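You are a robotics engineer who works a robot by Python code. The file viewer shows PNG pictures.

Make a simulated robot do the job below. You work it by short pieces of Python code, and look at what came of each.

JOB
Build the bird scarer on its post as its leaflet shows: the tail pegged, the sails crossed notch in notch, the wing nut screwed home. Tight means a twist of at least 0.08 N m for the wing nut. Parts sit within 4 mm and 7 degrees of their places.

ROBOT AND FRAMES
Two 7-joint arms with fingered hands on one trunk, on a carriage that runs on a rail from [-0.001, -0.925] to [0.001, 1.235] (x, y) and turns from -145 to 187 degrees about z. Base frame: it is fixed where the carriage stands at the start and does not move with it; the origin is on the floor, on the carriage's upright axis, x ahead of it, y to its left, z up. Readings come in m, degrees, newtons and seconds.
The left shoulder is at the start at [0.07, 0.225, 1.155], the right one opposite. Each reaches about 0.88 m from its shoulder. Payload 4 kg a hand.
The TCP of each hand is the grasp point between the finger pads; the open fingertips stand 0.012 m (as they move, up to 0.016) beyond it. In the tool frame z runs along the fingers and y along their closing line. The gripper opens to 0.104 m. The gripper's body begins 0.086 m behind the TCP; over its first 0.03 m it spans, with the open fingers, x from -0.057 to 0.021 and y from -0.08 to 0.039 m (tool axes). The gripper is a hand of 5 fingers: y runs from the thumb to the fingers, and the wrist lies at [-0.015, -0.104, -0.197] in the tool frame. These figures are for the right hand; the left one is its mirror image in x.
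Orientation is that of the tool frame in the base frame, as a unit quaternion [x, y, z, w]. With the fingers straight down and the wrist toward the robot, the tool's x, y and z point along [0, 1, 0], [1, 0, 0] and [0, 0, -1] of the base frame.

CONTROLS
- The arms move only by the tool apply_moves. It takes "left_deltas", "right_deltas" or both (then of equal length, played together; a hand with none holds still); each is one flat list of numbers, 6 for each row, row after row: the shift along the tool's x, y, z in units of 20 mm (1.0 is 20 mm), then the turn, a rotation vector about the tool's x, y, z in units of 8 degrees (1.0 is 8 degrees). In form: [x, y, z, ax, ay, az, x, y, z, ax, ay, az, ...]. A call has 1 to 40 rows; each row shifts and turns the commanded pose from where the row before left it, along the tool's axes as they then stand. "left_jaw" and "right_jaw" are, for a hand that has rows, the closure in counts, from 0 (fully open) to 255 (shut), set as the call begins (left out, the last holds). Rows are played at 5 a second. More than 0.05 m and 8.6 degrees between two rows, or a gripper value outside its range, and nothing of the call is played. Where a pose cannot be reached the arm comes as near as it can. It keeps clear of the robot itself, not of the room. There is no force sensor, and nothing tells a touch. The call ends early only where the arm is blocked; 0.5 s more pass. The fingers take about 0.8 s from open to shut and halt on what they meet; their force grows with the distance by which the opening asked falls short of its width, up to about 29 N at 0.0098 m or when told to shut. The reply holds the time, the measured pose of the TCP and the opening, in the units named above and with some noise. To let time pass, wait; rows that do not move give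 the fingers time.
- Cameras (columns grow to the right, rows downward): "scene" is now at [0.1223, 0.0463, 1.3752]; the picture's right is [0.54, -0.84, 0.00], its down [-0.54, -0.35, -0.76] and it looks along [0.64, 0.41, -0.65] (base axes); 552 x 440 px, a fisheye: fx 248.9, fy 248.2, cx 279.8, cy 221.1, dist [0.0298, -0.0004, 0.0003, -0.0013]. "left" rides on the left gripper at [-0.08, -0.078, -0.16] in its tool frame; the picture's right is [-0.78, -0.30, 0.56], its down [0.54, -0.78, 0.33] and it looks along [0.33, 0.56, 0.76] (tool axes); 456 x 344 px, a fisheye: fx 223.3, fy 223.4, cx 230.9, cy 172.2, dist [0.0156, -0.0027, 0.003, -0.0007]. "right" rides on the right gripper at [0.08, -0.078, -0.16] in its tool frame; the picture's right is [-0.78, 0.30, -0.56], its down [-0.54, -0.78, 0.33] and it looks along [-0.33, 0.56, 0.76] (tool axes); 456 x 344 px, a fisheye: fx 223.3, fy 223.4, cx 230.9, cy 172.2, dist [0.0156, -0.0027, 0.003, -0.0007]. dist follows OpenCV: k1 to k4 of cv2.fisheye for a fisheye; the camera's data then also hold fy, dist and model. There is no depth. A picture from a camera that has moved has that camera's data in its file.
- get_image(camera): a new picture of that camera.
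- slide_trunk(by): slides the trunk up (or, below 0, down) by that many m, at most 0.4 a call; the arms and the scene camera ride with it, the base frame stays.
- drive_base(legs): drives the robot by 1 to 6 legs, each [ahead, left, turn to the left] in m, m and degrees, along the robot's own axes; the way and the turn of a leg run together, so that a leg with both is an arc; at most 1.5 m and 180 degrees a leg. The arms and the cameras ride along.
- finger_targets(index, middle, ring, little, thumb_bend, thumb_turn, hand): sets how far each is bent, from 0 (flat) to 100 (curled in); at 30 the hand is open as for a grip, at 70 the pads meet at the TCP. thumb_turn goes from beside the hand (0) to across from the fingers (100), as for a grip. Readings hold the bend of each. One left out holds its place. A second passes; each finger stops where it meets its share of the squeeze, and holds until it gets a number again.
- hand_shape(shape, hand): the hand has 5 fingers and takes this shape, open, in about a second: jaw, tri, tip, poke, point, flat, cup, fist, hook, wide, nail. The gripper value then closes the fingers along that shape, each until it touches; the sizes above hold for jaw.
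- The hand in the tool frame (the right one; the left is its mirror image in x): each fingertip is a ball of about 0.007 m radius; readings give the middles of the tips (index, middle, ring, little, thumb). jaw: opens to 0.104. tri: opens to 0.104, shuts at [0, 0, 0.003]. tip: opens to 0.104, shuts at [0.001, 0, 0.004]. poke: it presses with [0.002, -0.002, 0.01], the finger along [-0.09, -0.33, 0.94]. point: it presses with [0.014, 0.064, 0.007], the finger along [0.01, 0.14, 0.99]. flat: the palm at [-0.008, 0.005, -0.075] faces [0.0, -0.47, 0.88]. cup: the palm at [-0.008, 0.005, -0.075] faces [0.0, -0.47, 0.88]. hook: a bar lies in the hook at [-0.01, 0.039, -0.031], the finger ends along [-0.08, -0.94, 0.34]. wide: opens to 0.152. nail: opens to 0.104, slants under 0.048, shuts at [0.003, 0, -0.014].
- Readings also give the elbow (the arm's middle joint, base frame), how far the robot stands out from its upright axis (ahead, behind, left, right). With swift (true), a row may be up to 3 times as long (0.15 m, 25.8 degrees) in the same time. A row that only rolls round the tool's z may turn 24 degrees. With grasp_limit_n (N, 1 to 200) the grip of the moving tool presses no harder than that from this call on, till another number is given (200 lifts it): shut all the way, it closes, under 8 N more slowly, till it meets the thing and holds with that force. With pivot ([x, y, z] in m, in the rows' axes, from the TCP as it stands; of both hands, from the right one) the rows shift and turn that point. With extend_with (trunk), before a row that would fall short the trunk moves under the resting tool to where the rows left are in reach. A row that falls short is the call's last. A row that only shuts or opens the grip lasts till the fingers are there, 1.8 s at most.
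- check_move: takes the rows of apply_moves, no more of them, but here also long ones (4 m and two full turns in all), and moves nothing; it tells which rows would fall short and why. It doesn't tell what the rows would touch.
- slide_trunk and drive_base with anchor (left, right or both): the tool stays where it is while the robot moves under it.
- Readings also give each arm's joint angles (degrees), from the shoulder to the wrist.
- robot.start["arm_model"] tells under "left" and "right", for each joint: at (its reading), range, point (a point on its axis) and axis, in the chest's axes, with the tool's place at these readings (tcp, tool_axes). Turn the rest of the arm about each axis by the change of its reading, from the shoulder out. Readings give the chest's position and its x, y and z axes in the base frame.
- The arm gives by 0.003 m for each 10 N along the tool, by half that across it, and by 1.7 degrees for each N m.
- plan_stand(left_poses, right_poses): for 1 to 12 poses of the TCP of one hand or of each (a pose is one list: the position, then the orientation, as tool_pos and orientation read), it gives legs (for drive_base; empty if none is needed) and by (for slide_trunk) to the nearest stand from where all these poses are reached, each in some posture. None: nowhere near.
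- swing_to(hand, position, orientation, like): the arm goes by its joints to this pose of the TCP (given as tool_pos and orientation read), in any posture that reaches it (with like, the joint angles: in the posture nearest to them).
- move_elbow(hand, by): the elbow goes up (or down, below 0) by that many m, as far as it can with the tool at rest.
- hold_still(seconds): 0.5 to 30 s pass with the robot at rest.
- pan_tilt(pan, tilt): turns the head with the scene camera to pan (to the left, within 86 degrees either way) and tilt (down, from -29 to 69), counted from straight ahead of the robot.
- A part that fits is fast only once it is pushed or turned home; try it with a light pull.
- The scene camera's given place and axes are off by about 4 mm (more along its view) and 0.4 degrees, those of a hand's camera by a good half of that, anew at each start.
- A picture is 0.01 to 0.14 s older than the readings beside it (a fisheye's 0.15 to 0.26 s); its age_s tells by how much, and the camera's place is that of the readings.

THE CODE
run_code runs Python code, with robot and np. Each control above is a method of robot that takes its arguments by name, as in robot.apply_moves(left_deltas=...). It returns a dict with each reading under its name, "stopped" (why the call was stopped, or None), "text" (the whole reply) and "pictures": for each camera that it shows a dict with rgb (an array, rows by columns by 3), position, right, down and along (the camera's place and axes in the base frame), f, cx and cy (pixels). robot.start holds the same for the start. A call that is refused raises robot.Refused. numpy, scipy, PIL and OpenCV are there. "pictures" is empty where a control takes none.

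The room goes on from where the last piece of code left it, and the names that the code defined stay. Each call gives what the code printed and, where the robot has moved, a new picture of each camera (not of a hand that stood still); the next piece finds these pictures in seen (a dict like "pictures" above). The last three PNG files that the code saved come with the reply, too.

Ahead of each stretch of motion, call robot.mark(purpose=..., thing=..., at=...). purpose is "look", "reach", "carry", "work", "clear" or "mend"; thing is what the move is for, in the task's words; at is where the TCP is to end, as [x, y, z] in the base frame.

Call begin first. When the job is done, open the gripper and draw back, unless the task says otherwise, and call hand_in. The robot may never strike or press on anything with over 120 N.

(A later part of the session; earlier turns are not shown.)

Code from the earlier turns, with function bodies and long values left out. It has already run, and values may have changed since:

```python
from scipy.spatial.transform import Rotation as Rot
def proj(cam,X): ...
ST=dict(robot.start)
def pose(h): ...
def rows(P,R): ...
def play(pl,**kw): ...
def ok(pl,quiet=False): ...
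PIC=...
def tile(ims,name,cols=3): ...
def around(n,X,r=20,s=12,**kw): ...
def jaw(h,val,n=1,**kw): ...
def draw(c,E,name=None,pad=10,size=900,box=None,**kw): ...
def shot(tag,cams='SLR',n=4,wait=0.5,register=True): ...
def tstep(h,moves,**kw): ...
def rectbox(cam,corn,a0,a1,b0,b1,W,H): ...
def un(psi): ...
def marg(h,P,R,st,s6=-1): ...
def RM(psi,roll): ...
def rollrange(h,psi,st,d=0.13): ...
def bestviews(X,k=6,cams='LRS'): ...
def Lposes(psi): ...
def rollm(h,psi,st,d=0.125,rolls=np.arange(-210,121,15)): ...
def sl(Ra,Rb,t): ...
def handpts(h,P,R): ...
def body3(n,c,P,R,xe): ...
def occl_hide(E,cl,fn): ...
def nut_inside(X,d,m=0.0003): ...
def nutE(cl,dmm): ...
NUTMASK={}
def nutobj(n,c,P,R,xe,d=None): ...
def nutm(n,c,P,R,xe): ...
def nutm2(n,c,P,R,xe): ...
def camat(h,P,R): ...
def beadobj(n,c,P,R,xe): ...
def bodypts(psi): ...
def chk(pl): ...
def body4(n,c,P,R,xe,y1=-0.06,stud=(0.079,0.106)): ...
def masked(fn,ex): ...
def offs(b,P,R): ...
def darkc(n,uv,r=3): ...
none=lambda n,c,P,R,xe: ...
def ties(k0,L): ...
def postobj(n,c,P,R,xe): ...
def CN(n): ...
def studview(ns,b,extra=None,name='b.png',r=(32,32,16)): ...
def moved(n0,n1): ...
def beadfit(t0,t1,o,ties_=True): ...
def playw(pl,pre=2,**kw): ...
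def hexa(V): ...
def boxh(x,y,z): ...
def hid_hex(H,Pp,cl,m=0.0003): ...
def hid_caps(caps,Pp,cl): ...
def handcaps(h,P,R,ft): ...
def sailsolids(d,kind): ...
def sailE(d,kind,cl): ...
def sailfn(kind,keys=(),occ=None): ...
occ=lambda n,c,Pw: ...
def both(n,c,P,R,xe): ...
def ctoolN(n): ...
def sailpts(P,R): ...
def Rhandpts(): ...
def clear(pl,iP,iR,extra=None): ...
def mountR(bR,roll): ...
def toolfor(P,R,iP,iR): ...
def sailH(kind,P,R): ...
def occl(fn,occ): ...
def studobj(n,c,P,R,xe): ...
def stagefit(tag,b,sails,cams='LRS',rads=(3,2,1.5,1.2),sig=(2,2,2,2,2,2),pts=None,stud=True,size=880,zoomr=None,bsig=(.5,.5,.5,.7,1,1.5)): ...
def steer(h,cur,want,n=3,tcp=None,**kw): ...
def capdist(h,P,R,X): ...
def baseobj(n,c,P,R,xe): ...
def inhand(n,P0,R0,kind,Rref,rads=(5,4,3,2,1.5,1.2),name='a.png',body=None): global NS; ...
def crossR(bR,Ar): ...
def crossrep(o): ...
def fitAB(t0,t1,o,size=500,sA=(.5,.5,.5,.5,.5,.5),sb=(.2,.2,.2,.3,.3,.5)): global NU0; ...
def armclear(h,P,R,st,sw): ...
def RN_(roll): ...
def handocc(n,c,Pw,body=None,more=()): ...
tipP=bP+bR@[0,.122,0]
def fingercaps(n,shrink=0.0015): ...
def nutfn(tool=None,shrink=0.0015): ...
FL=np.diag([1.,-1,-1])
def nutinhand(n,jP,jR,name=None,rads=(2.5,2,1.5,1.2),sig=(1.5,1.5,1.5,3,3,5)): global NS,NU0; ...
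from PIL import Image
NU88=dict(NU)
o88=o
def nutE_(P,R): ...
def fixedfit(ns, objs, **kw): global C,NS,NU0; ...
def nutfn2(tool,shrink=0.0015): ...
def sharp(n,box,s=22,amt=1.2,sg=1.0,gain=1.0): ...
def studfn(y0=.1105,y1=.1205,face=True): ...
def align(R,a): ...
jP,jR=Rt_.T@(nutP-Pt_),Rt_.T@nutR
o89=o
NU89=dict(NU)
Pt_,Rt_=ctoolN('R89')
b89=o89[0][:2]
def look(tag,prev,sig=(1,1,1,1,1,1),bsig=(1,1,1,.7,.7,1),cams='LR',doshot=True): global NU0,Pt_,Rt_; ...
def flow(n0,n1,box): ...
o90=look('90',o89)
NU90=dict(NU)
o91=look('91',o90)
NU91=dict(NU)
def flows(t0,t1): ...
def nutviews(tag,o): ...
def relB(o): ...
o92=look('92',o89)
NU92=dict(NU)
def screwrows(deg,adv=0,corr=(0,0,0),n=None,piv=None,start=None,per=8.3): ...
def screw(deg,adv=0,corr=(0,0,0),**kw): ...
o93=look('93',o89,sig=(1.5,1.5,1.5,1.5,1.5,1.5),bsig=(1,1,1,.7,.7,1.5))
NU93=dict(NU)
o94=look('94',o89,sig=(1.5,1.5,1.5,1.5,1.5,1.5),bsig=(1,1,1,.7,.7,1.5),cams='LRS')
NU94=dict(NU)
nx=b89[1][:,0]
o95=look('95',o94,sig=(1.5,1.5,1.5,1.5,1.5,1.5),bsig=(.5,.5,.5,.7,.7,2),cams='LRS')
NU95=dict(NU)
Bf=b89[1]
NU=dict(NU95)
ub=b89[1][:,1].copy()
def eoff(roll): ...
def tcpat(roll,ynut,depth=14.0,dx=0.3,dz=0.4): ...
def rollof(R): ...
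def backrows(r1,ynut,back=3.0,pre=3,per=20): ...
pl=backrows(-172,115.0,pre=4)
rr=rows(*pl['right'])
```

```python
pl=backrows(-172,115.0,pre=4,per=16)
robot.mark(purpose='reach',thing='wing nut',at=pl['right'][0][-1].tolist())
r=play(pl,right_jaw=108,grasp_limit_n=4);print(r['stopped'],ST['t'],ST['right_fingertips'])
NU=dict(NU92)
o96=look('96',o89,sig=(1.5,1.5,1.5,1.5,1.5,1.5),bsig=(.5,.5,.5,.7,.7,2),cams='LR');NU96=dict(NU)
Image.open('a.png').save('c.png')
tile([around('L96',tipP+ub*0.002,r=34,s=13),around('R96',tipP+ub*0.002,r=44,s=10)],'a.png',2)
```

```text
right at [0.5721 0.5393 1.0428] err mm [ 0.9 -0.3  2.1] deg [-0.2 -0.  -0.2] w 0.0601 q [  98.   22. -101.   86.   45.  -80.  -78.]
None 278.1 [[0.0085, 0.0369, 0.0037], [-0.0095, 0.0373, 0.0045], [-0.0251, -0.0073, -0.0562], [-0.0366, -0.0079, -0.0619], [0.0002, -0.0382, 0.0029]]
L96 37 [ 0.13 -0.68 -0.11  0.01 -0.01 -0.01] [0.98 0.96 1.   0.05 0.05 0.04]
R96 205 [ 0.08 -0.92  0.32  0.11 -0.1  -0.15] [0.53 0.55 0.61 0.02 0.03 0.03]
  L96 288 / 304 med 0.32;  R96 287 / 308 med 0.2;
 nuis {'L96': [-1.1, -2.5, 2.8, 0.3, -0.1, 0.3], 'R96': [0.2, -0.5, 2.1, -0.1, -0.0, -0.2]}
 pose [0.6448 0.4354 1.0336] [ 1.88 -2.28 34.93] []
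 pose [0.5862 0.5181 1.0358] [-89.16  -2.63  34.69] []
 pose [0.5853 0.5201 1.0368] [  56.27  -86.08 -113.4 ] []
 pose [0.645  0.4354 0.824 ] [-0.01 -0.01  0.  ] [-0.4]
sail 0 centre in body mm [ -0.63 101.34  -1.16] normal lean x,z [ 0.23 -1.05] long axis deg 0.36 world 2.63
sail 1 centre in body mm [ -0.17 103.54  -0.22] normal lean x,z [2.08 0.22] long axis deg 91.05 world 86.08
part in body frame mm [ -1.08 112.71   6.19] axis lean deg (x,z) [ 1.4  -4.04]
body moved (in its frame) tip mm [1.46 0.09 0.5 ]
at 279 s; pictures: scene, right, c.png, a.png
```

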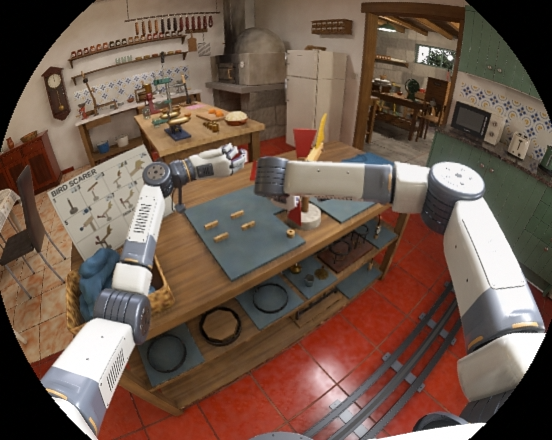

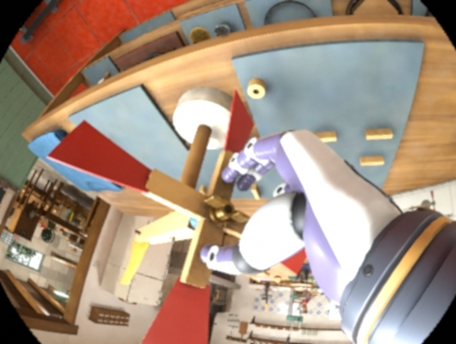

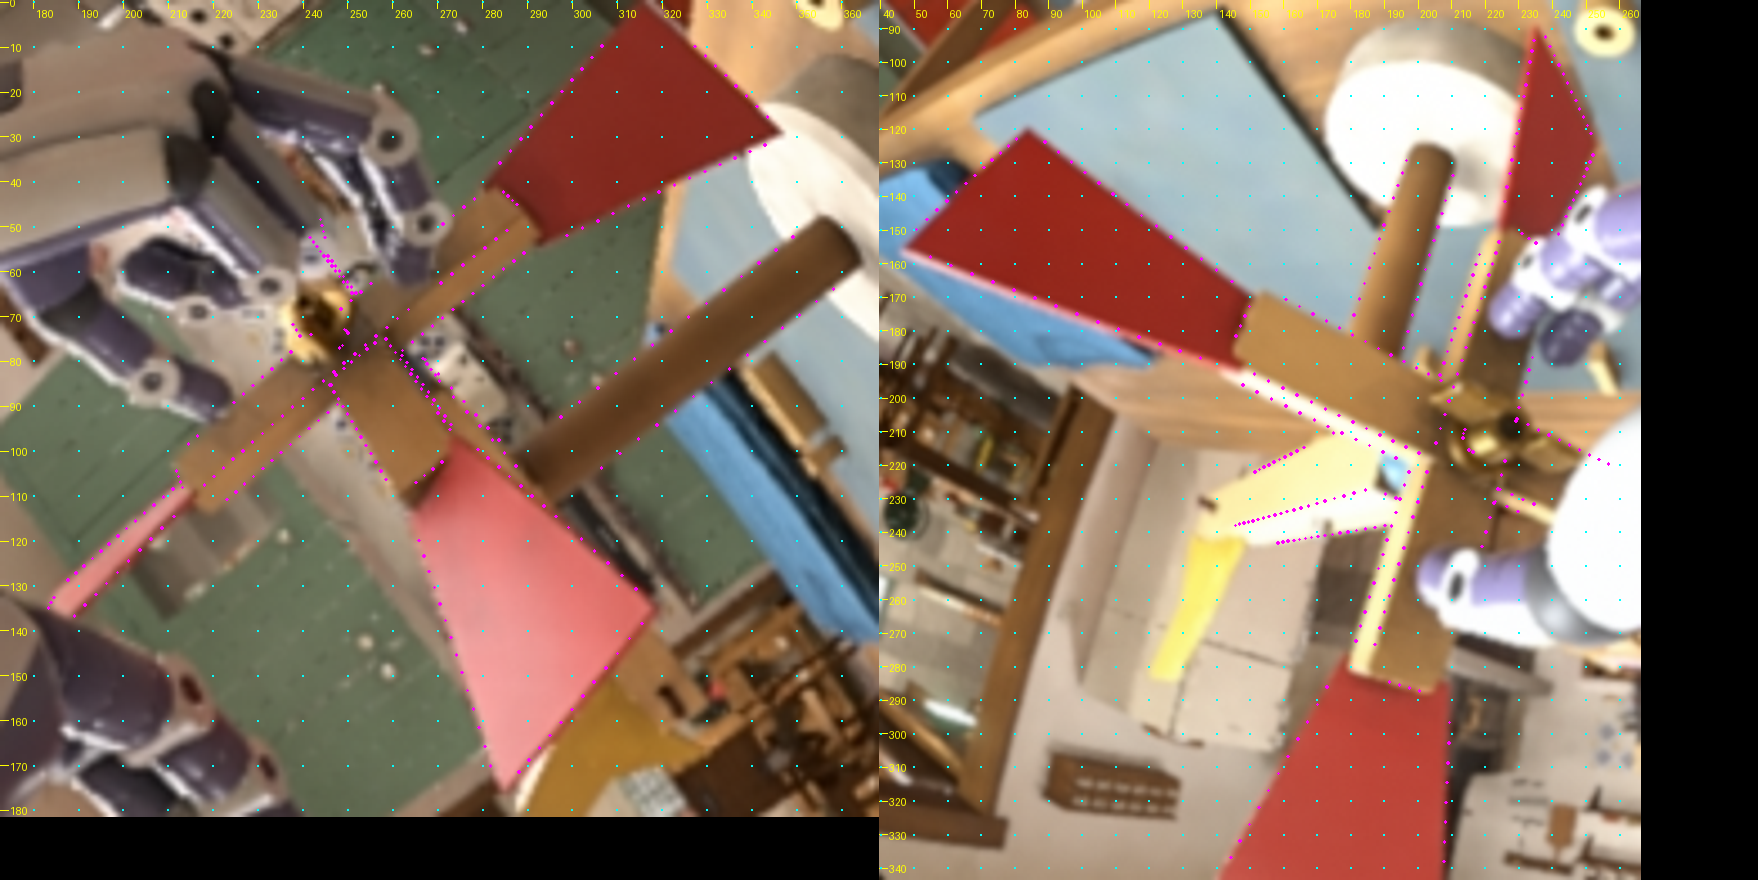

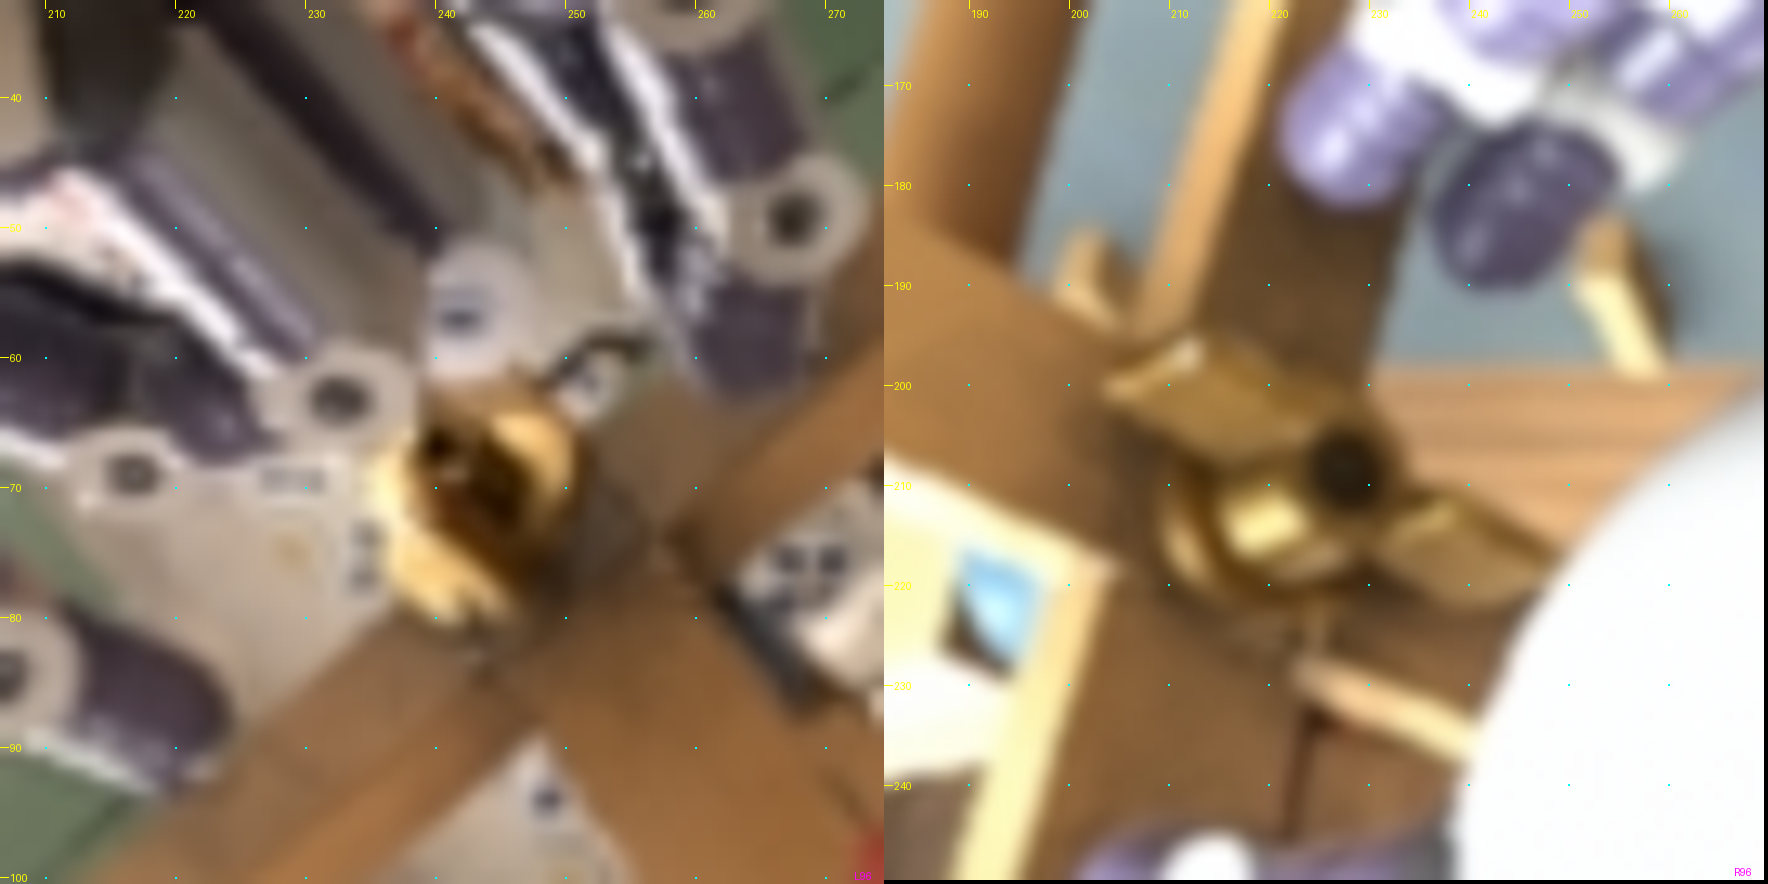

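```python
def nutfit(tag,o,y0,roll0,cams='LR',show=True,sig=(1,1,1,1.5,1.5,1.5)):
    Pq,Rq=ctoolN('R'+tag);b=o[0]
    R0=align(RN_(roll0)@FL,b[1][:,1]);P0=o[2][0]+b[1]@[0,y0*1e-3,0.0005];NUTMASK.clear()
    def fn(tool):
        g=nutfn2(tool);return g
    ns=[k+tag for k in cams]
    on=fixedfit(ns,[(P0,R0,(1,1,1,3,3,2),fn((Pq,Rq)))],rads=(2.5,1.8,1.3,1.2),name=None)
    P,R=on[0][:2]
    print('nut from B centre',np.round(b[1].T@(P-o[2][0])*1000,2),'lean',np.round(np.degrees((b[1].T@R[:,2])[[0,2]]),1),'wing roll',round(rollof(R@FL),1),'| in tool',np.round(Rq.T@(P-Pq)*1000,1),np.round(Rot.from_matrix(Rq.T@R@FL).as_rotvec(degrees=True),1))
    if show:
        ims=[]
        for n in ns:
            u_,v_=np.round(proj(CN(n),P+R@[0,0,.007])[0]).astype(int);rr={'L':20,'R':30,'S':16}[n[0]]
            ims.append(draw(CN(n),fn((Pq,Rq))(n,CN(n),P,R,[]),size=800,box=(u_-rr,v_-rr,u_+rr,v_+rr)))
        tile(ims,'b.png',2)
    return P,R
n96=nutfit('96',o96,11.5,-172)
print(Bf.T@(pose('right')[0]-Pt_)*1000)
```

```text
L96 86 / 107 med 0.35;  R96 116 / 137 med 0.43;
 nuis {'L96': [-0.0, 0.0, 0.1, -0.0, 0.0, -0.0], 'R96': [-0.0, 0.0, -0.1, 0.0, 0.0, 0.0]}
 pose [0.5771 0.5307 1.0384] [  88.32   10.28 -144.28] []
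nut from B centre [-0.53 13.43  1.23] lean [-1.  -0.2] wing roll -169.7 | in tool [1.  0.5 9.9] [ 0.  -0.2  2.3]
[0.4685 0.233  3.6573]
at 279 s; pictures: b.png
```

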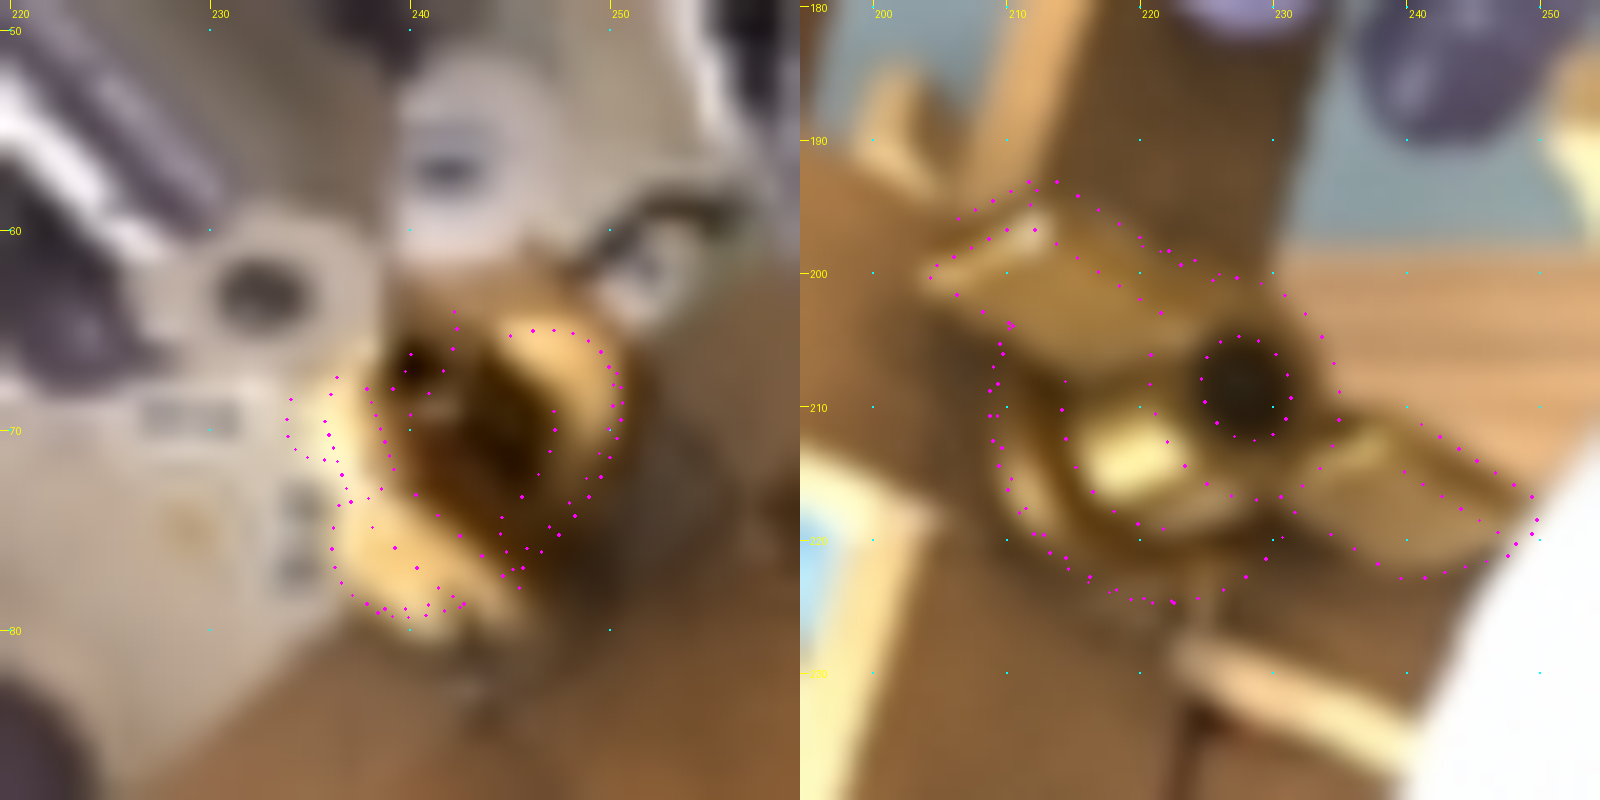

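```python
robot.mark(purpose='reach',thing='wing nut',at=(pose('right')[0]+ub*0.0025).tolist())
r=tstep('right',[((0.5,1.2,-2.5),(0,0,0),2)],right_jaw=190,grasp_limit_n=20)
r=jaw('right',255,grasp_limit_n=7)
shot('97','LR',wait=0)
print(flow('L96','L97',(285,0,340,50)),flow('L96','L97',(255,110,320,180)),ST['t'])
tile([around('L97',tipP+ub*0.002,r=26,s=16),around('R97',tipP+ub*0.002,r=34,s=13)],'a.png',2)
```

```text
right moved mm [-2.   2.3 -2.5] at [0.5703 0.5419 1.0405] w 0.0288 t 279.4
right width 0.0075 [67.0, 65.0, 100.0, 100.0, 66.0, 100.0] [[8.9, 10.0, 4.0], [-8.2, 12.2, 4.4], [-25.8, -5.6, -62.9], [-36.5, -7.4, -69.4], [-0.2, -12.8, 2.4]]
L97 39 [ 0.68 -1.52 -0.33  0.02  0.    0.01] [0.94 0.8  0.99 0.04 0.05 0.04]
R97 210 [ 2.23 -0.96  0.34  0.08 -0.13 -0.09] [0.22 0.52 0.65 0.02 0.02 0.03]
[-0.37 -0.4 ] [-0.14 -0.21] 281.6
at 282 s; pictures: scene, right, a.png
```

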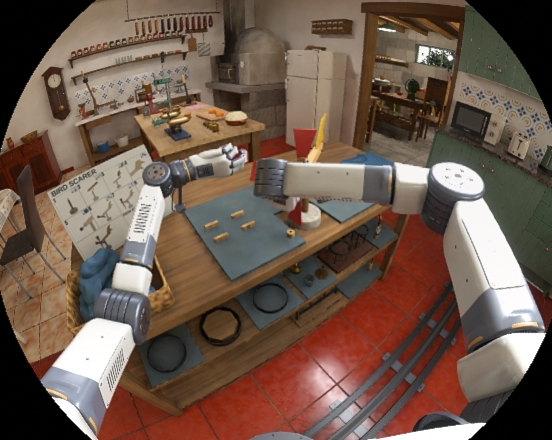

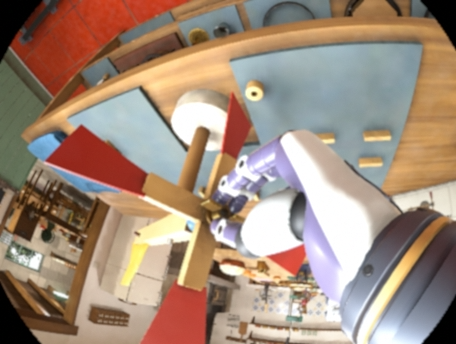

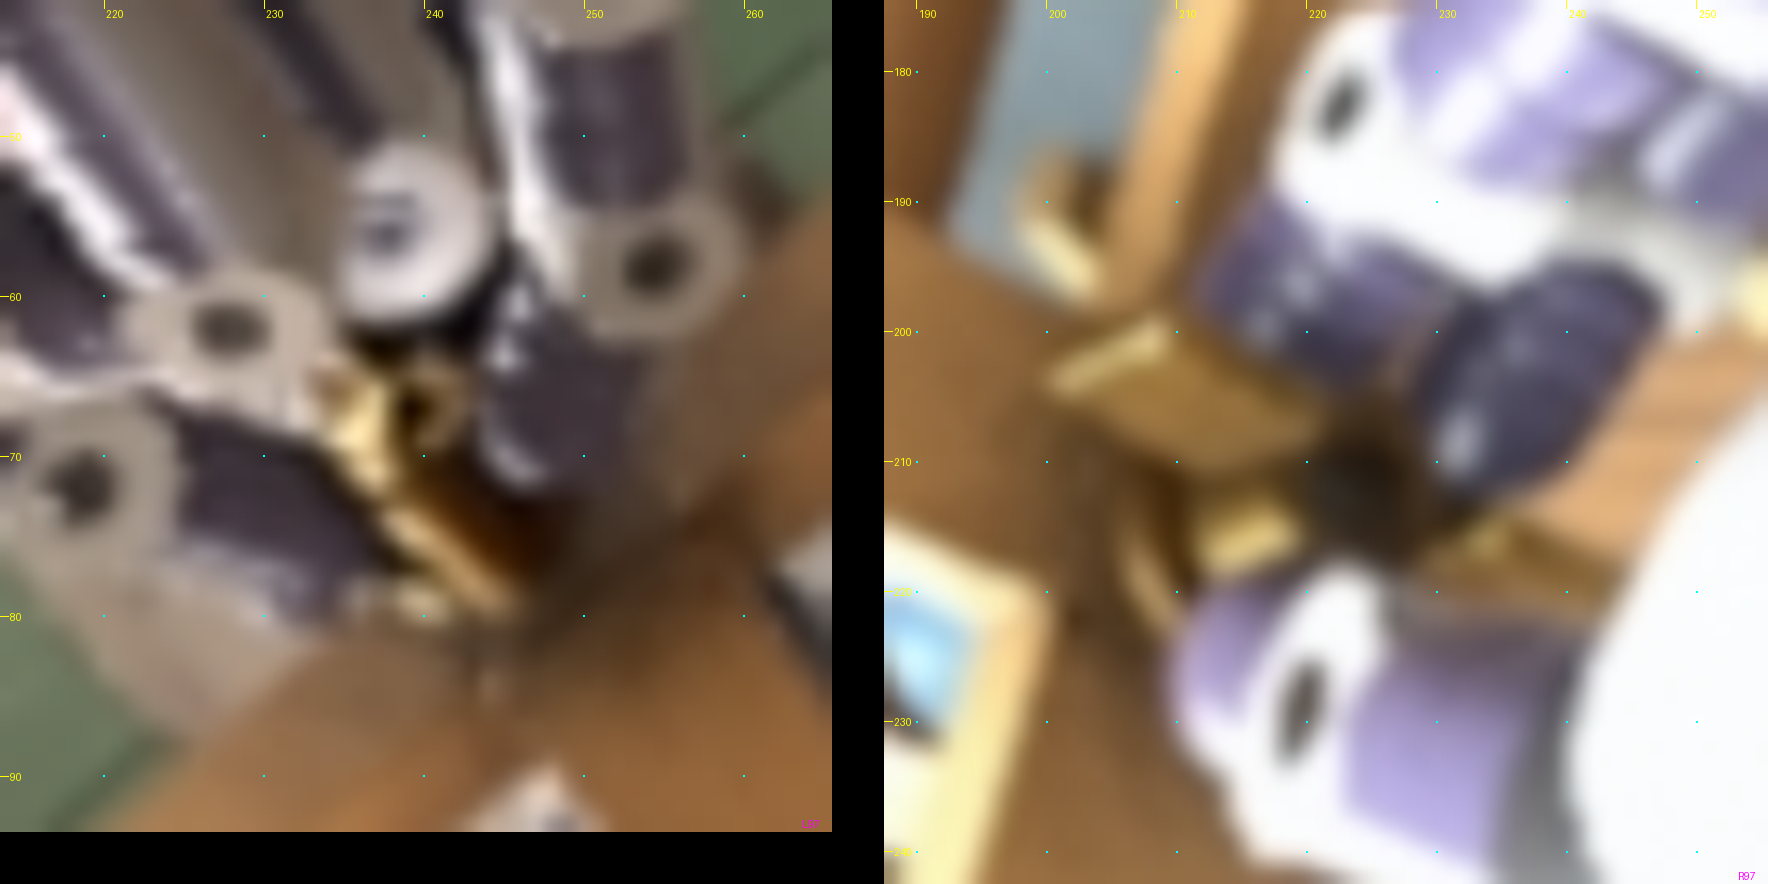

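```python
NU=dict(NU96)
o97=look('97',o96,sig=(1,1,1,1,1,1),bsig=(.5,.5,.5,.7,.7,2),cams='LR',doshot=False);NU97=dict(NU)
n97=nutfit('97',o97,11.8,-172)
print('read-true',Bf.T@(pose('right')[0]-Pt_)*1000, 'axis pt in tool',Rt_.T@(o97[2][0]+o97[0][1]@[0,.012,.0007]-Pt_)*1000)
```

```text
L97 273 / 283 med 0.28;  R97 289 / 301 med 0.21;
 nuis {'L97': [-2.7, -2.8, 1.1, 0.0, -0.2, 0.4], 'R97': [0.8, -0.6, 2.0, -0.1, 0.1, -0.1]}
 pose [0.6449 0.4355 1.0338] [ 1.79 -2.21 34.96] []
 pose [0.5858 0.5176 1.0359] [-89.11  -2.38  34.47] []
 pose [0.5854 0.52   1.0364] [  51.98  -86.26 -108.68] []
 pose [0.6451 0.4354 0.824 ] [-0.01  0.02 -0.  ] [-0.3]
sail 0 centre in body mm [ -1.35 101.17  -1.04] normal lean x,z [ 0.48 -0.92] long axis deg 0.18 world 2.38
sail 1 centre in body mm [ -0.28 103.4   -0.66] normal lean x,z [1.68 0.45] long axis deg 90.8 world 86.26
part in body frame mm [ -1.04 117.48   3.99] axis lean deg (x,z) [ 1.44 -3.91]
body moved (in its frame) tip mm [ 0.12 -0.02  0.03]
  L97 76 / 87 med 0.31;  R97 63 / 83 med 0.5;
 nuis {'L97': [0.1, -0.0, 0.1, -0.0, 0.0, 0.0], 'R97': [-0.1, 0.0, -0.1, 0.0, 0.0, -0.0]}
 pose [0.579  0.5299 1.0383] [  89.44   11.91 -142.56] []
nut from B centre [ 0.45 11.81  1.52] lean [-2.6 -1.1] wing roll -168.1 | in tool [ 0.  -1.5 16.5] [ 0.9 -1.9  3.8]
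read-true [ 0.2186 -2.2663  4.4277] axis pt in tool [ 0.5535 -0.7257 16.2735]
at 282 s; pictures: a.png, b.png
```

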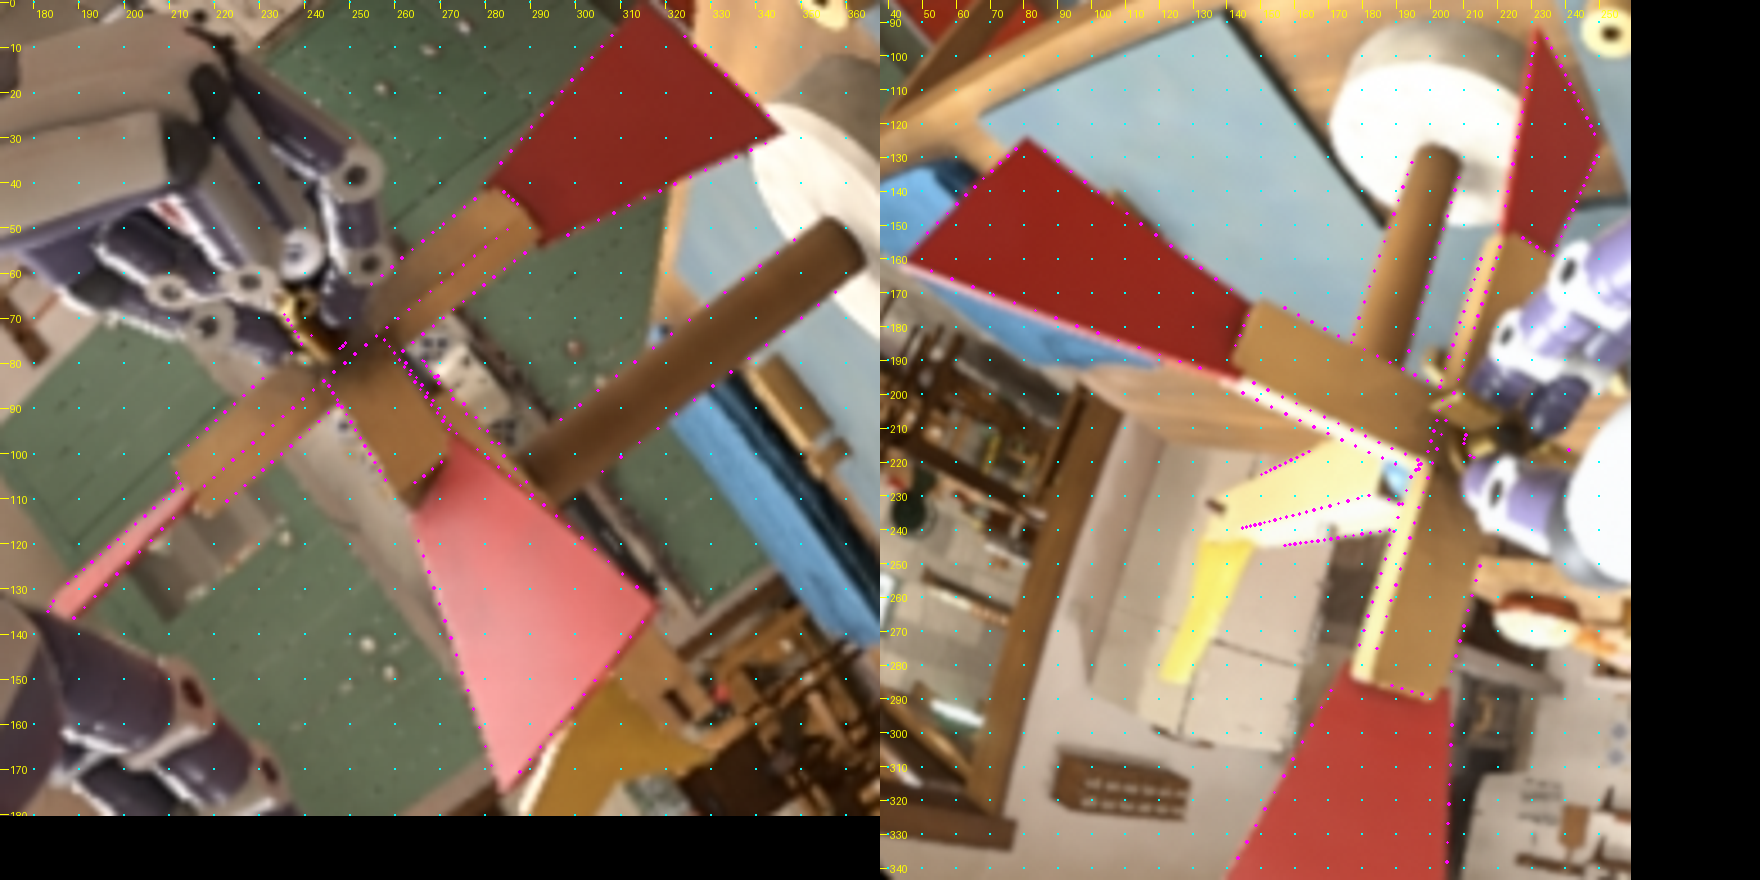

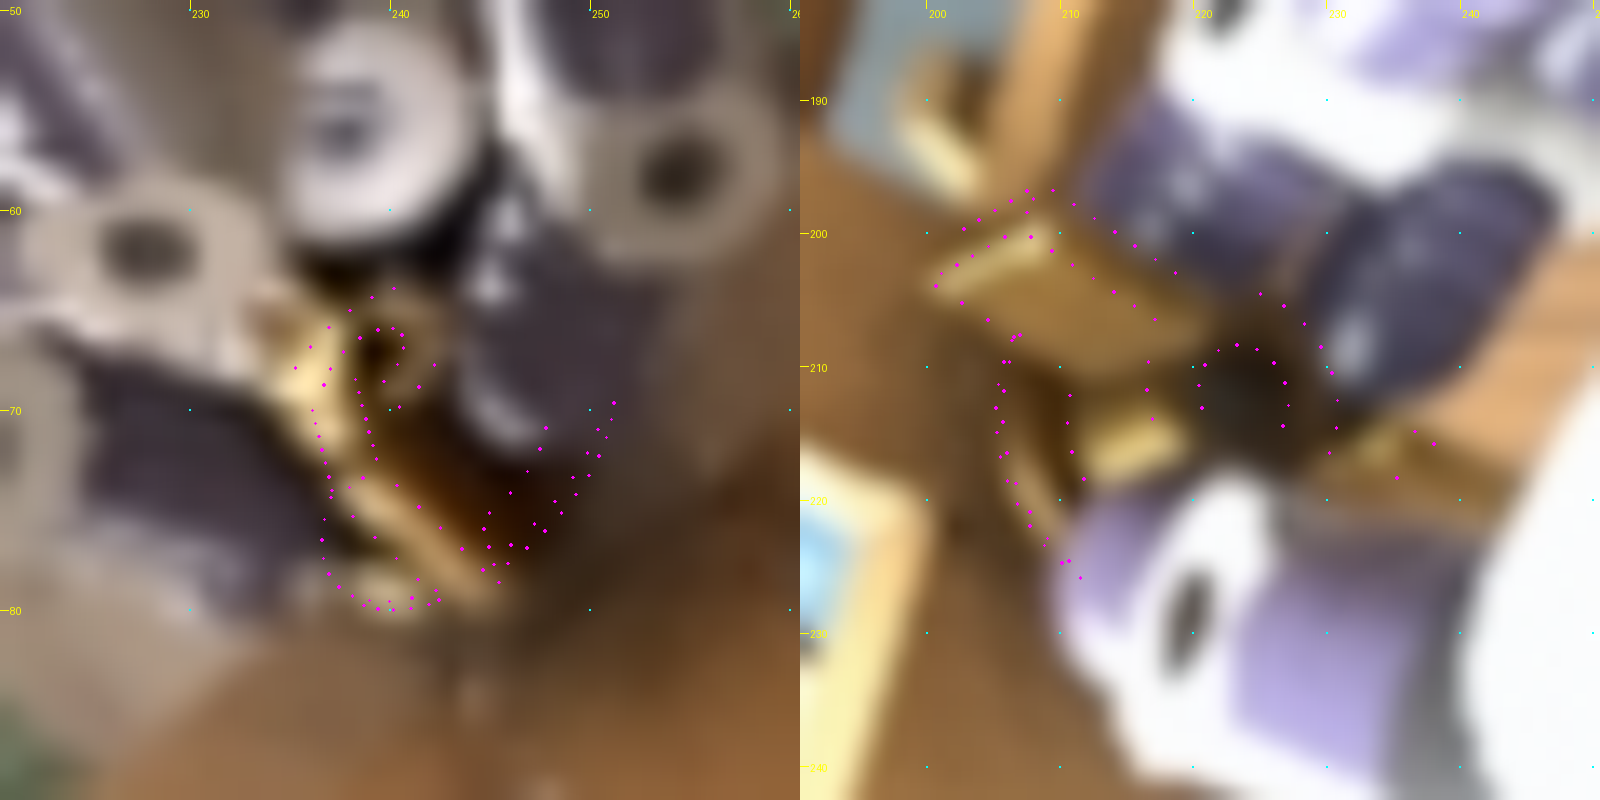

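```python
piv=np.array([0.3,-1.1,16.4])*1e-3
r=screw(180,1.6,Bf@np.array([-1.1,0,-2.2]),piv=piv);print(r['stopped'],ST['t'],ST['right_fingertips'])
NU=dict(NU95)
o98=look('98',o95,sig=(1.5,1.5,1.5,1.5,1.5,1.5),bsig=(.5,.5,.5,.7,.7,2),cams='LRS');NU98=dict(NU)
flows('97','98');Image.open('a.png').save('c.png')
n98=nutfit('98',o98,10.0,8)
print('read-true',Bf.T@(pose('right')[0]-Pt_)*1000)
tile([around('L98',tipP+ub*0.002,r=26,s=16),around('R98',tipP+ub*0.002,r=34,s=13,gain=1.6)],'a.png',2)
```

```text
right at [0.5679 0.5392 1.0414] err mm [-2.4  0.2 -0.1] deg [-0.4 -0.1  0.2] w 0.0082 q [ 42.  11. -51.  76. -86. -74. 102.]
None 286.5 [[0.0088, 0.0093, 0.0038], [-0.009, 0.0105, 0.0046], [-0.0251, -0.0052, -0.0651], [-0.0367, -0.005, -0.0705], [0.0001, -0.0143, 0.0036]]
L98 41 [ 0.04 -0.52 -0.09 -0.   -0.   -0.02] [0.98 0.96 0.99 0.04 0.05 0.05]
R98 75 [ 0.12 -0.62 -0.05  0.06  0.01  0.05] [0.98 0.96 0.98 0.04 0.04 0.04]
S98 946 [-2.32  1.05 -0.54  0.1   0.08 -0.05] [0.43 0.2  0.34 0.01 0.02 0.01]
  L98 280 / 293 med 0.22;  R98 253 / 265 med 0.25;  S98 249 / 254 med 0.17;
 nuis {'L98': [-1.3, -4.0, 2.3, 0.0, -0.2, 0.1], 'R98': [1.9, -0.1, 1.7, 0.0, -0.0, -0.1], 'S98': [0.5, 0.5, -0.4, -0.0, 0.0, 0.0]}
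 pose [0.645  0.4354 1.0338] [ 2.   -0.4  35.08] []
 pose [0.5859 0.5195 1.0364] [-89.91  -2.63  34.02] []
 pose [0.5858 0.5197 1.0362] [  58.8   -85.71 -114.23] []
 pose [0.6456 0.4353 0.824 ] [0.   0.02 0.  ] [-0.1]
sail 0 centre in body mm [ -0.03 102.87  -0.96] normal lean x,z [ 1.05 -1.93] long axis deg 2.27 world 2.63
sail 1 centre in body mm [  0.02 103.03  -1.13] normal lean x,z [0.45 0.21] long axis deg 93.29 world 85.71
part in body frame mm [ -0.57 114.5   -2.01] axis lean deg (x,z) [-3.22  3.36]
body moved (in its frame) tip mm [ 0.55 -0.06 -0.33]
[('lower blade', array([0.39, 0.99], dtype=float32)), ('near blade', array([-0.47,  0.68], dtype=float32)), ('post', array([0.18, 0.07], dtype=float32)), ('bg2', array([ 0.12, -0.02], dtype=float32))]
  L98 95 / 111 med 0.32;  R98 57 / 81 med 0.45;
 nuis {'L98': [-0.0, 0.0, 0.1, -0.0, 0.0, -0.0], 'R98': [0.0, -0.0, -0.0, 0.0, 0.0, 0.0]}
 pose [0.5793 0.5279 1.0392] [-92.83 -11.69  35.58] []
nut from B centre [-0.58 10.59  2.59] lean [ 0.1 -4.8] wing roll 11.7 | in tool [ 1.3 -1.3 15.1] [-4.4 -0.2  4. ]
read-true [-0.7392  0.6478  0.7014]
at 287 s; pictures: scene, right, c.png, b.png, a.png
```

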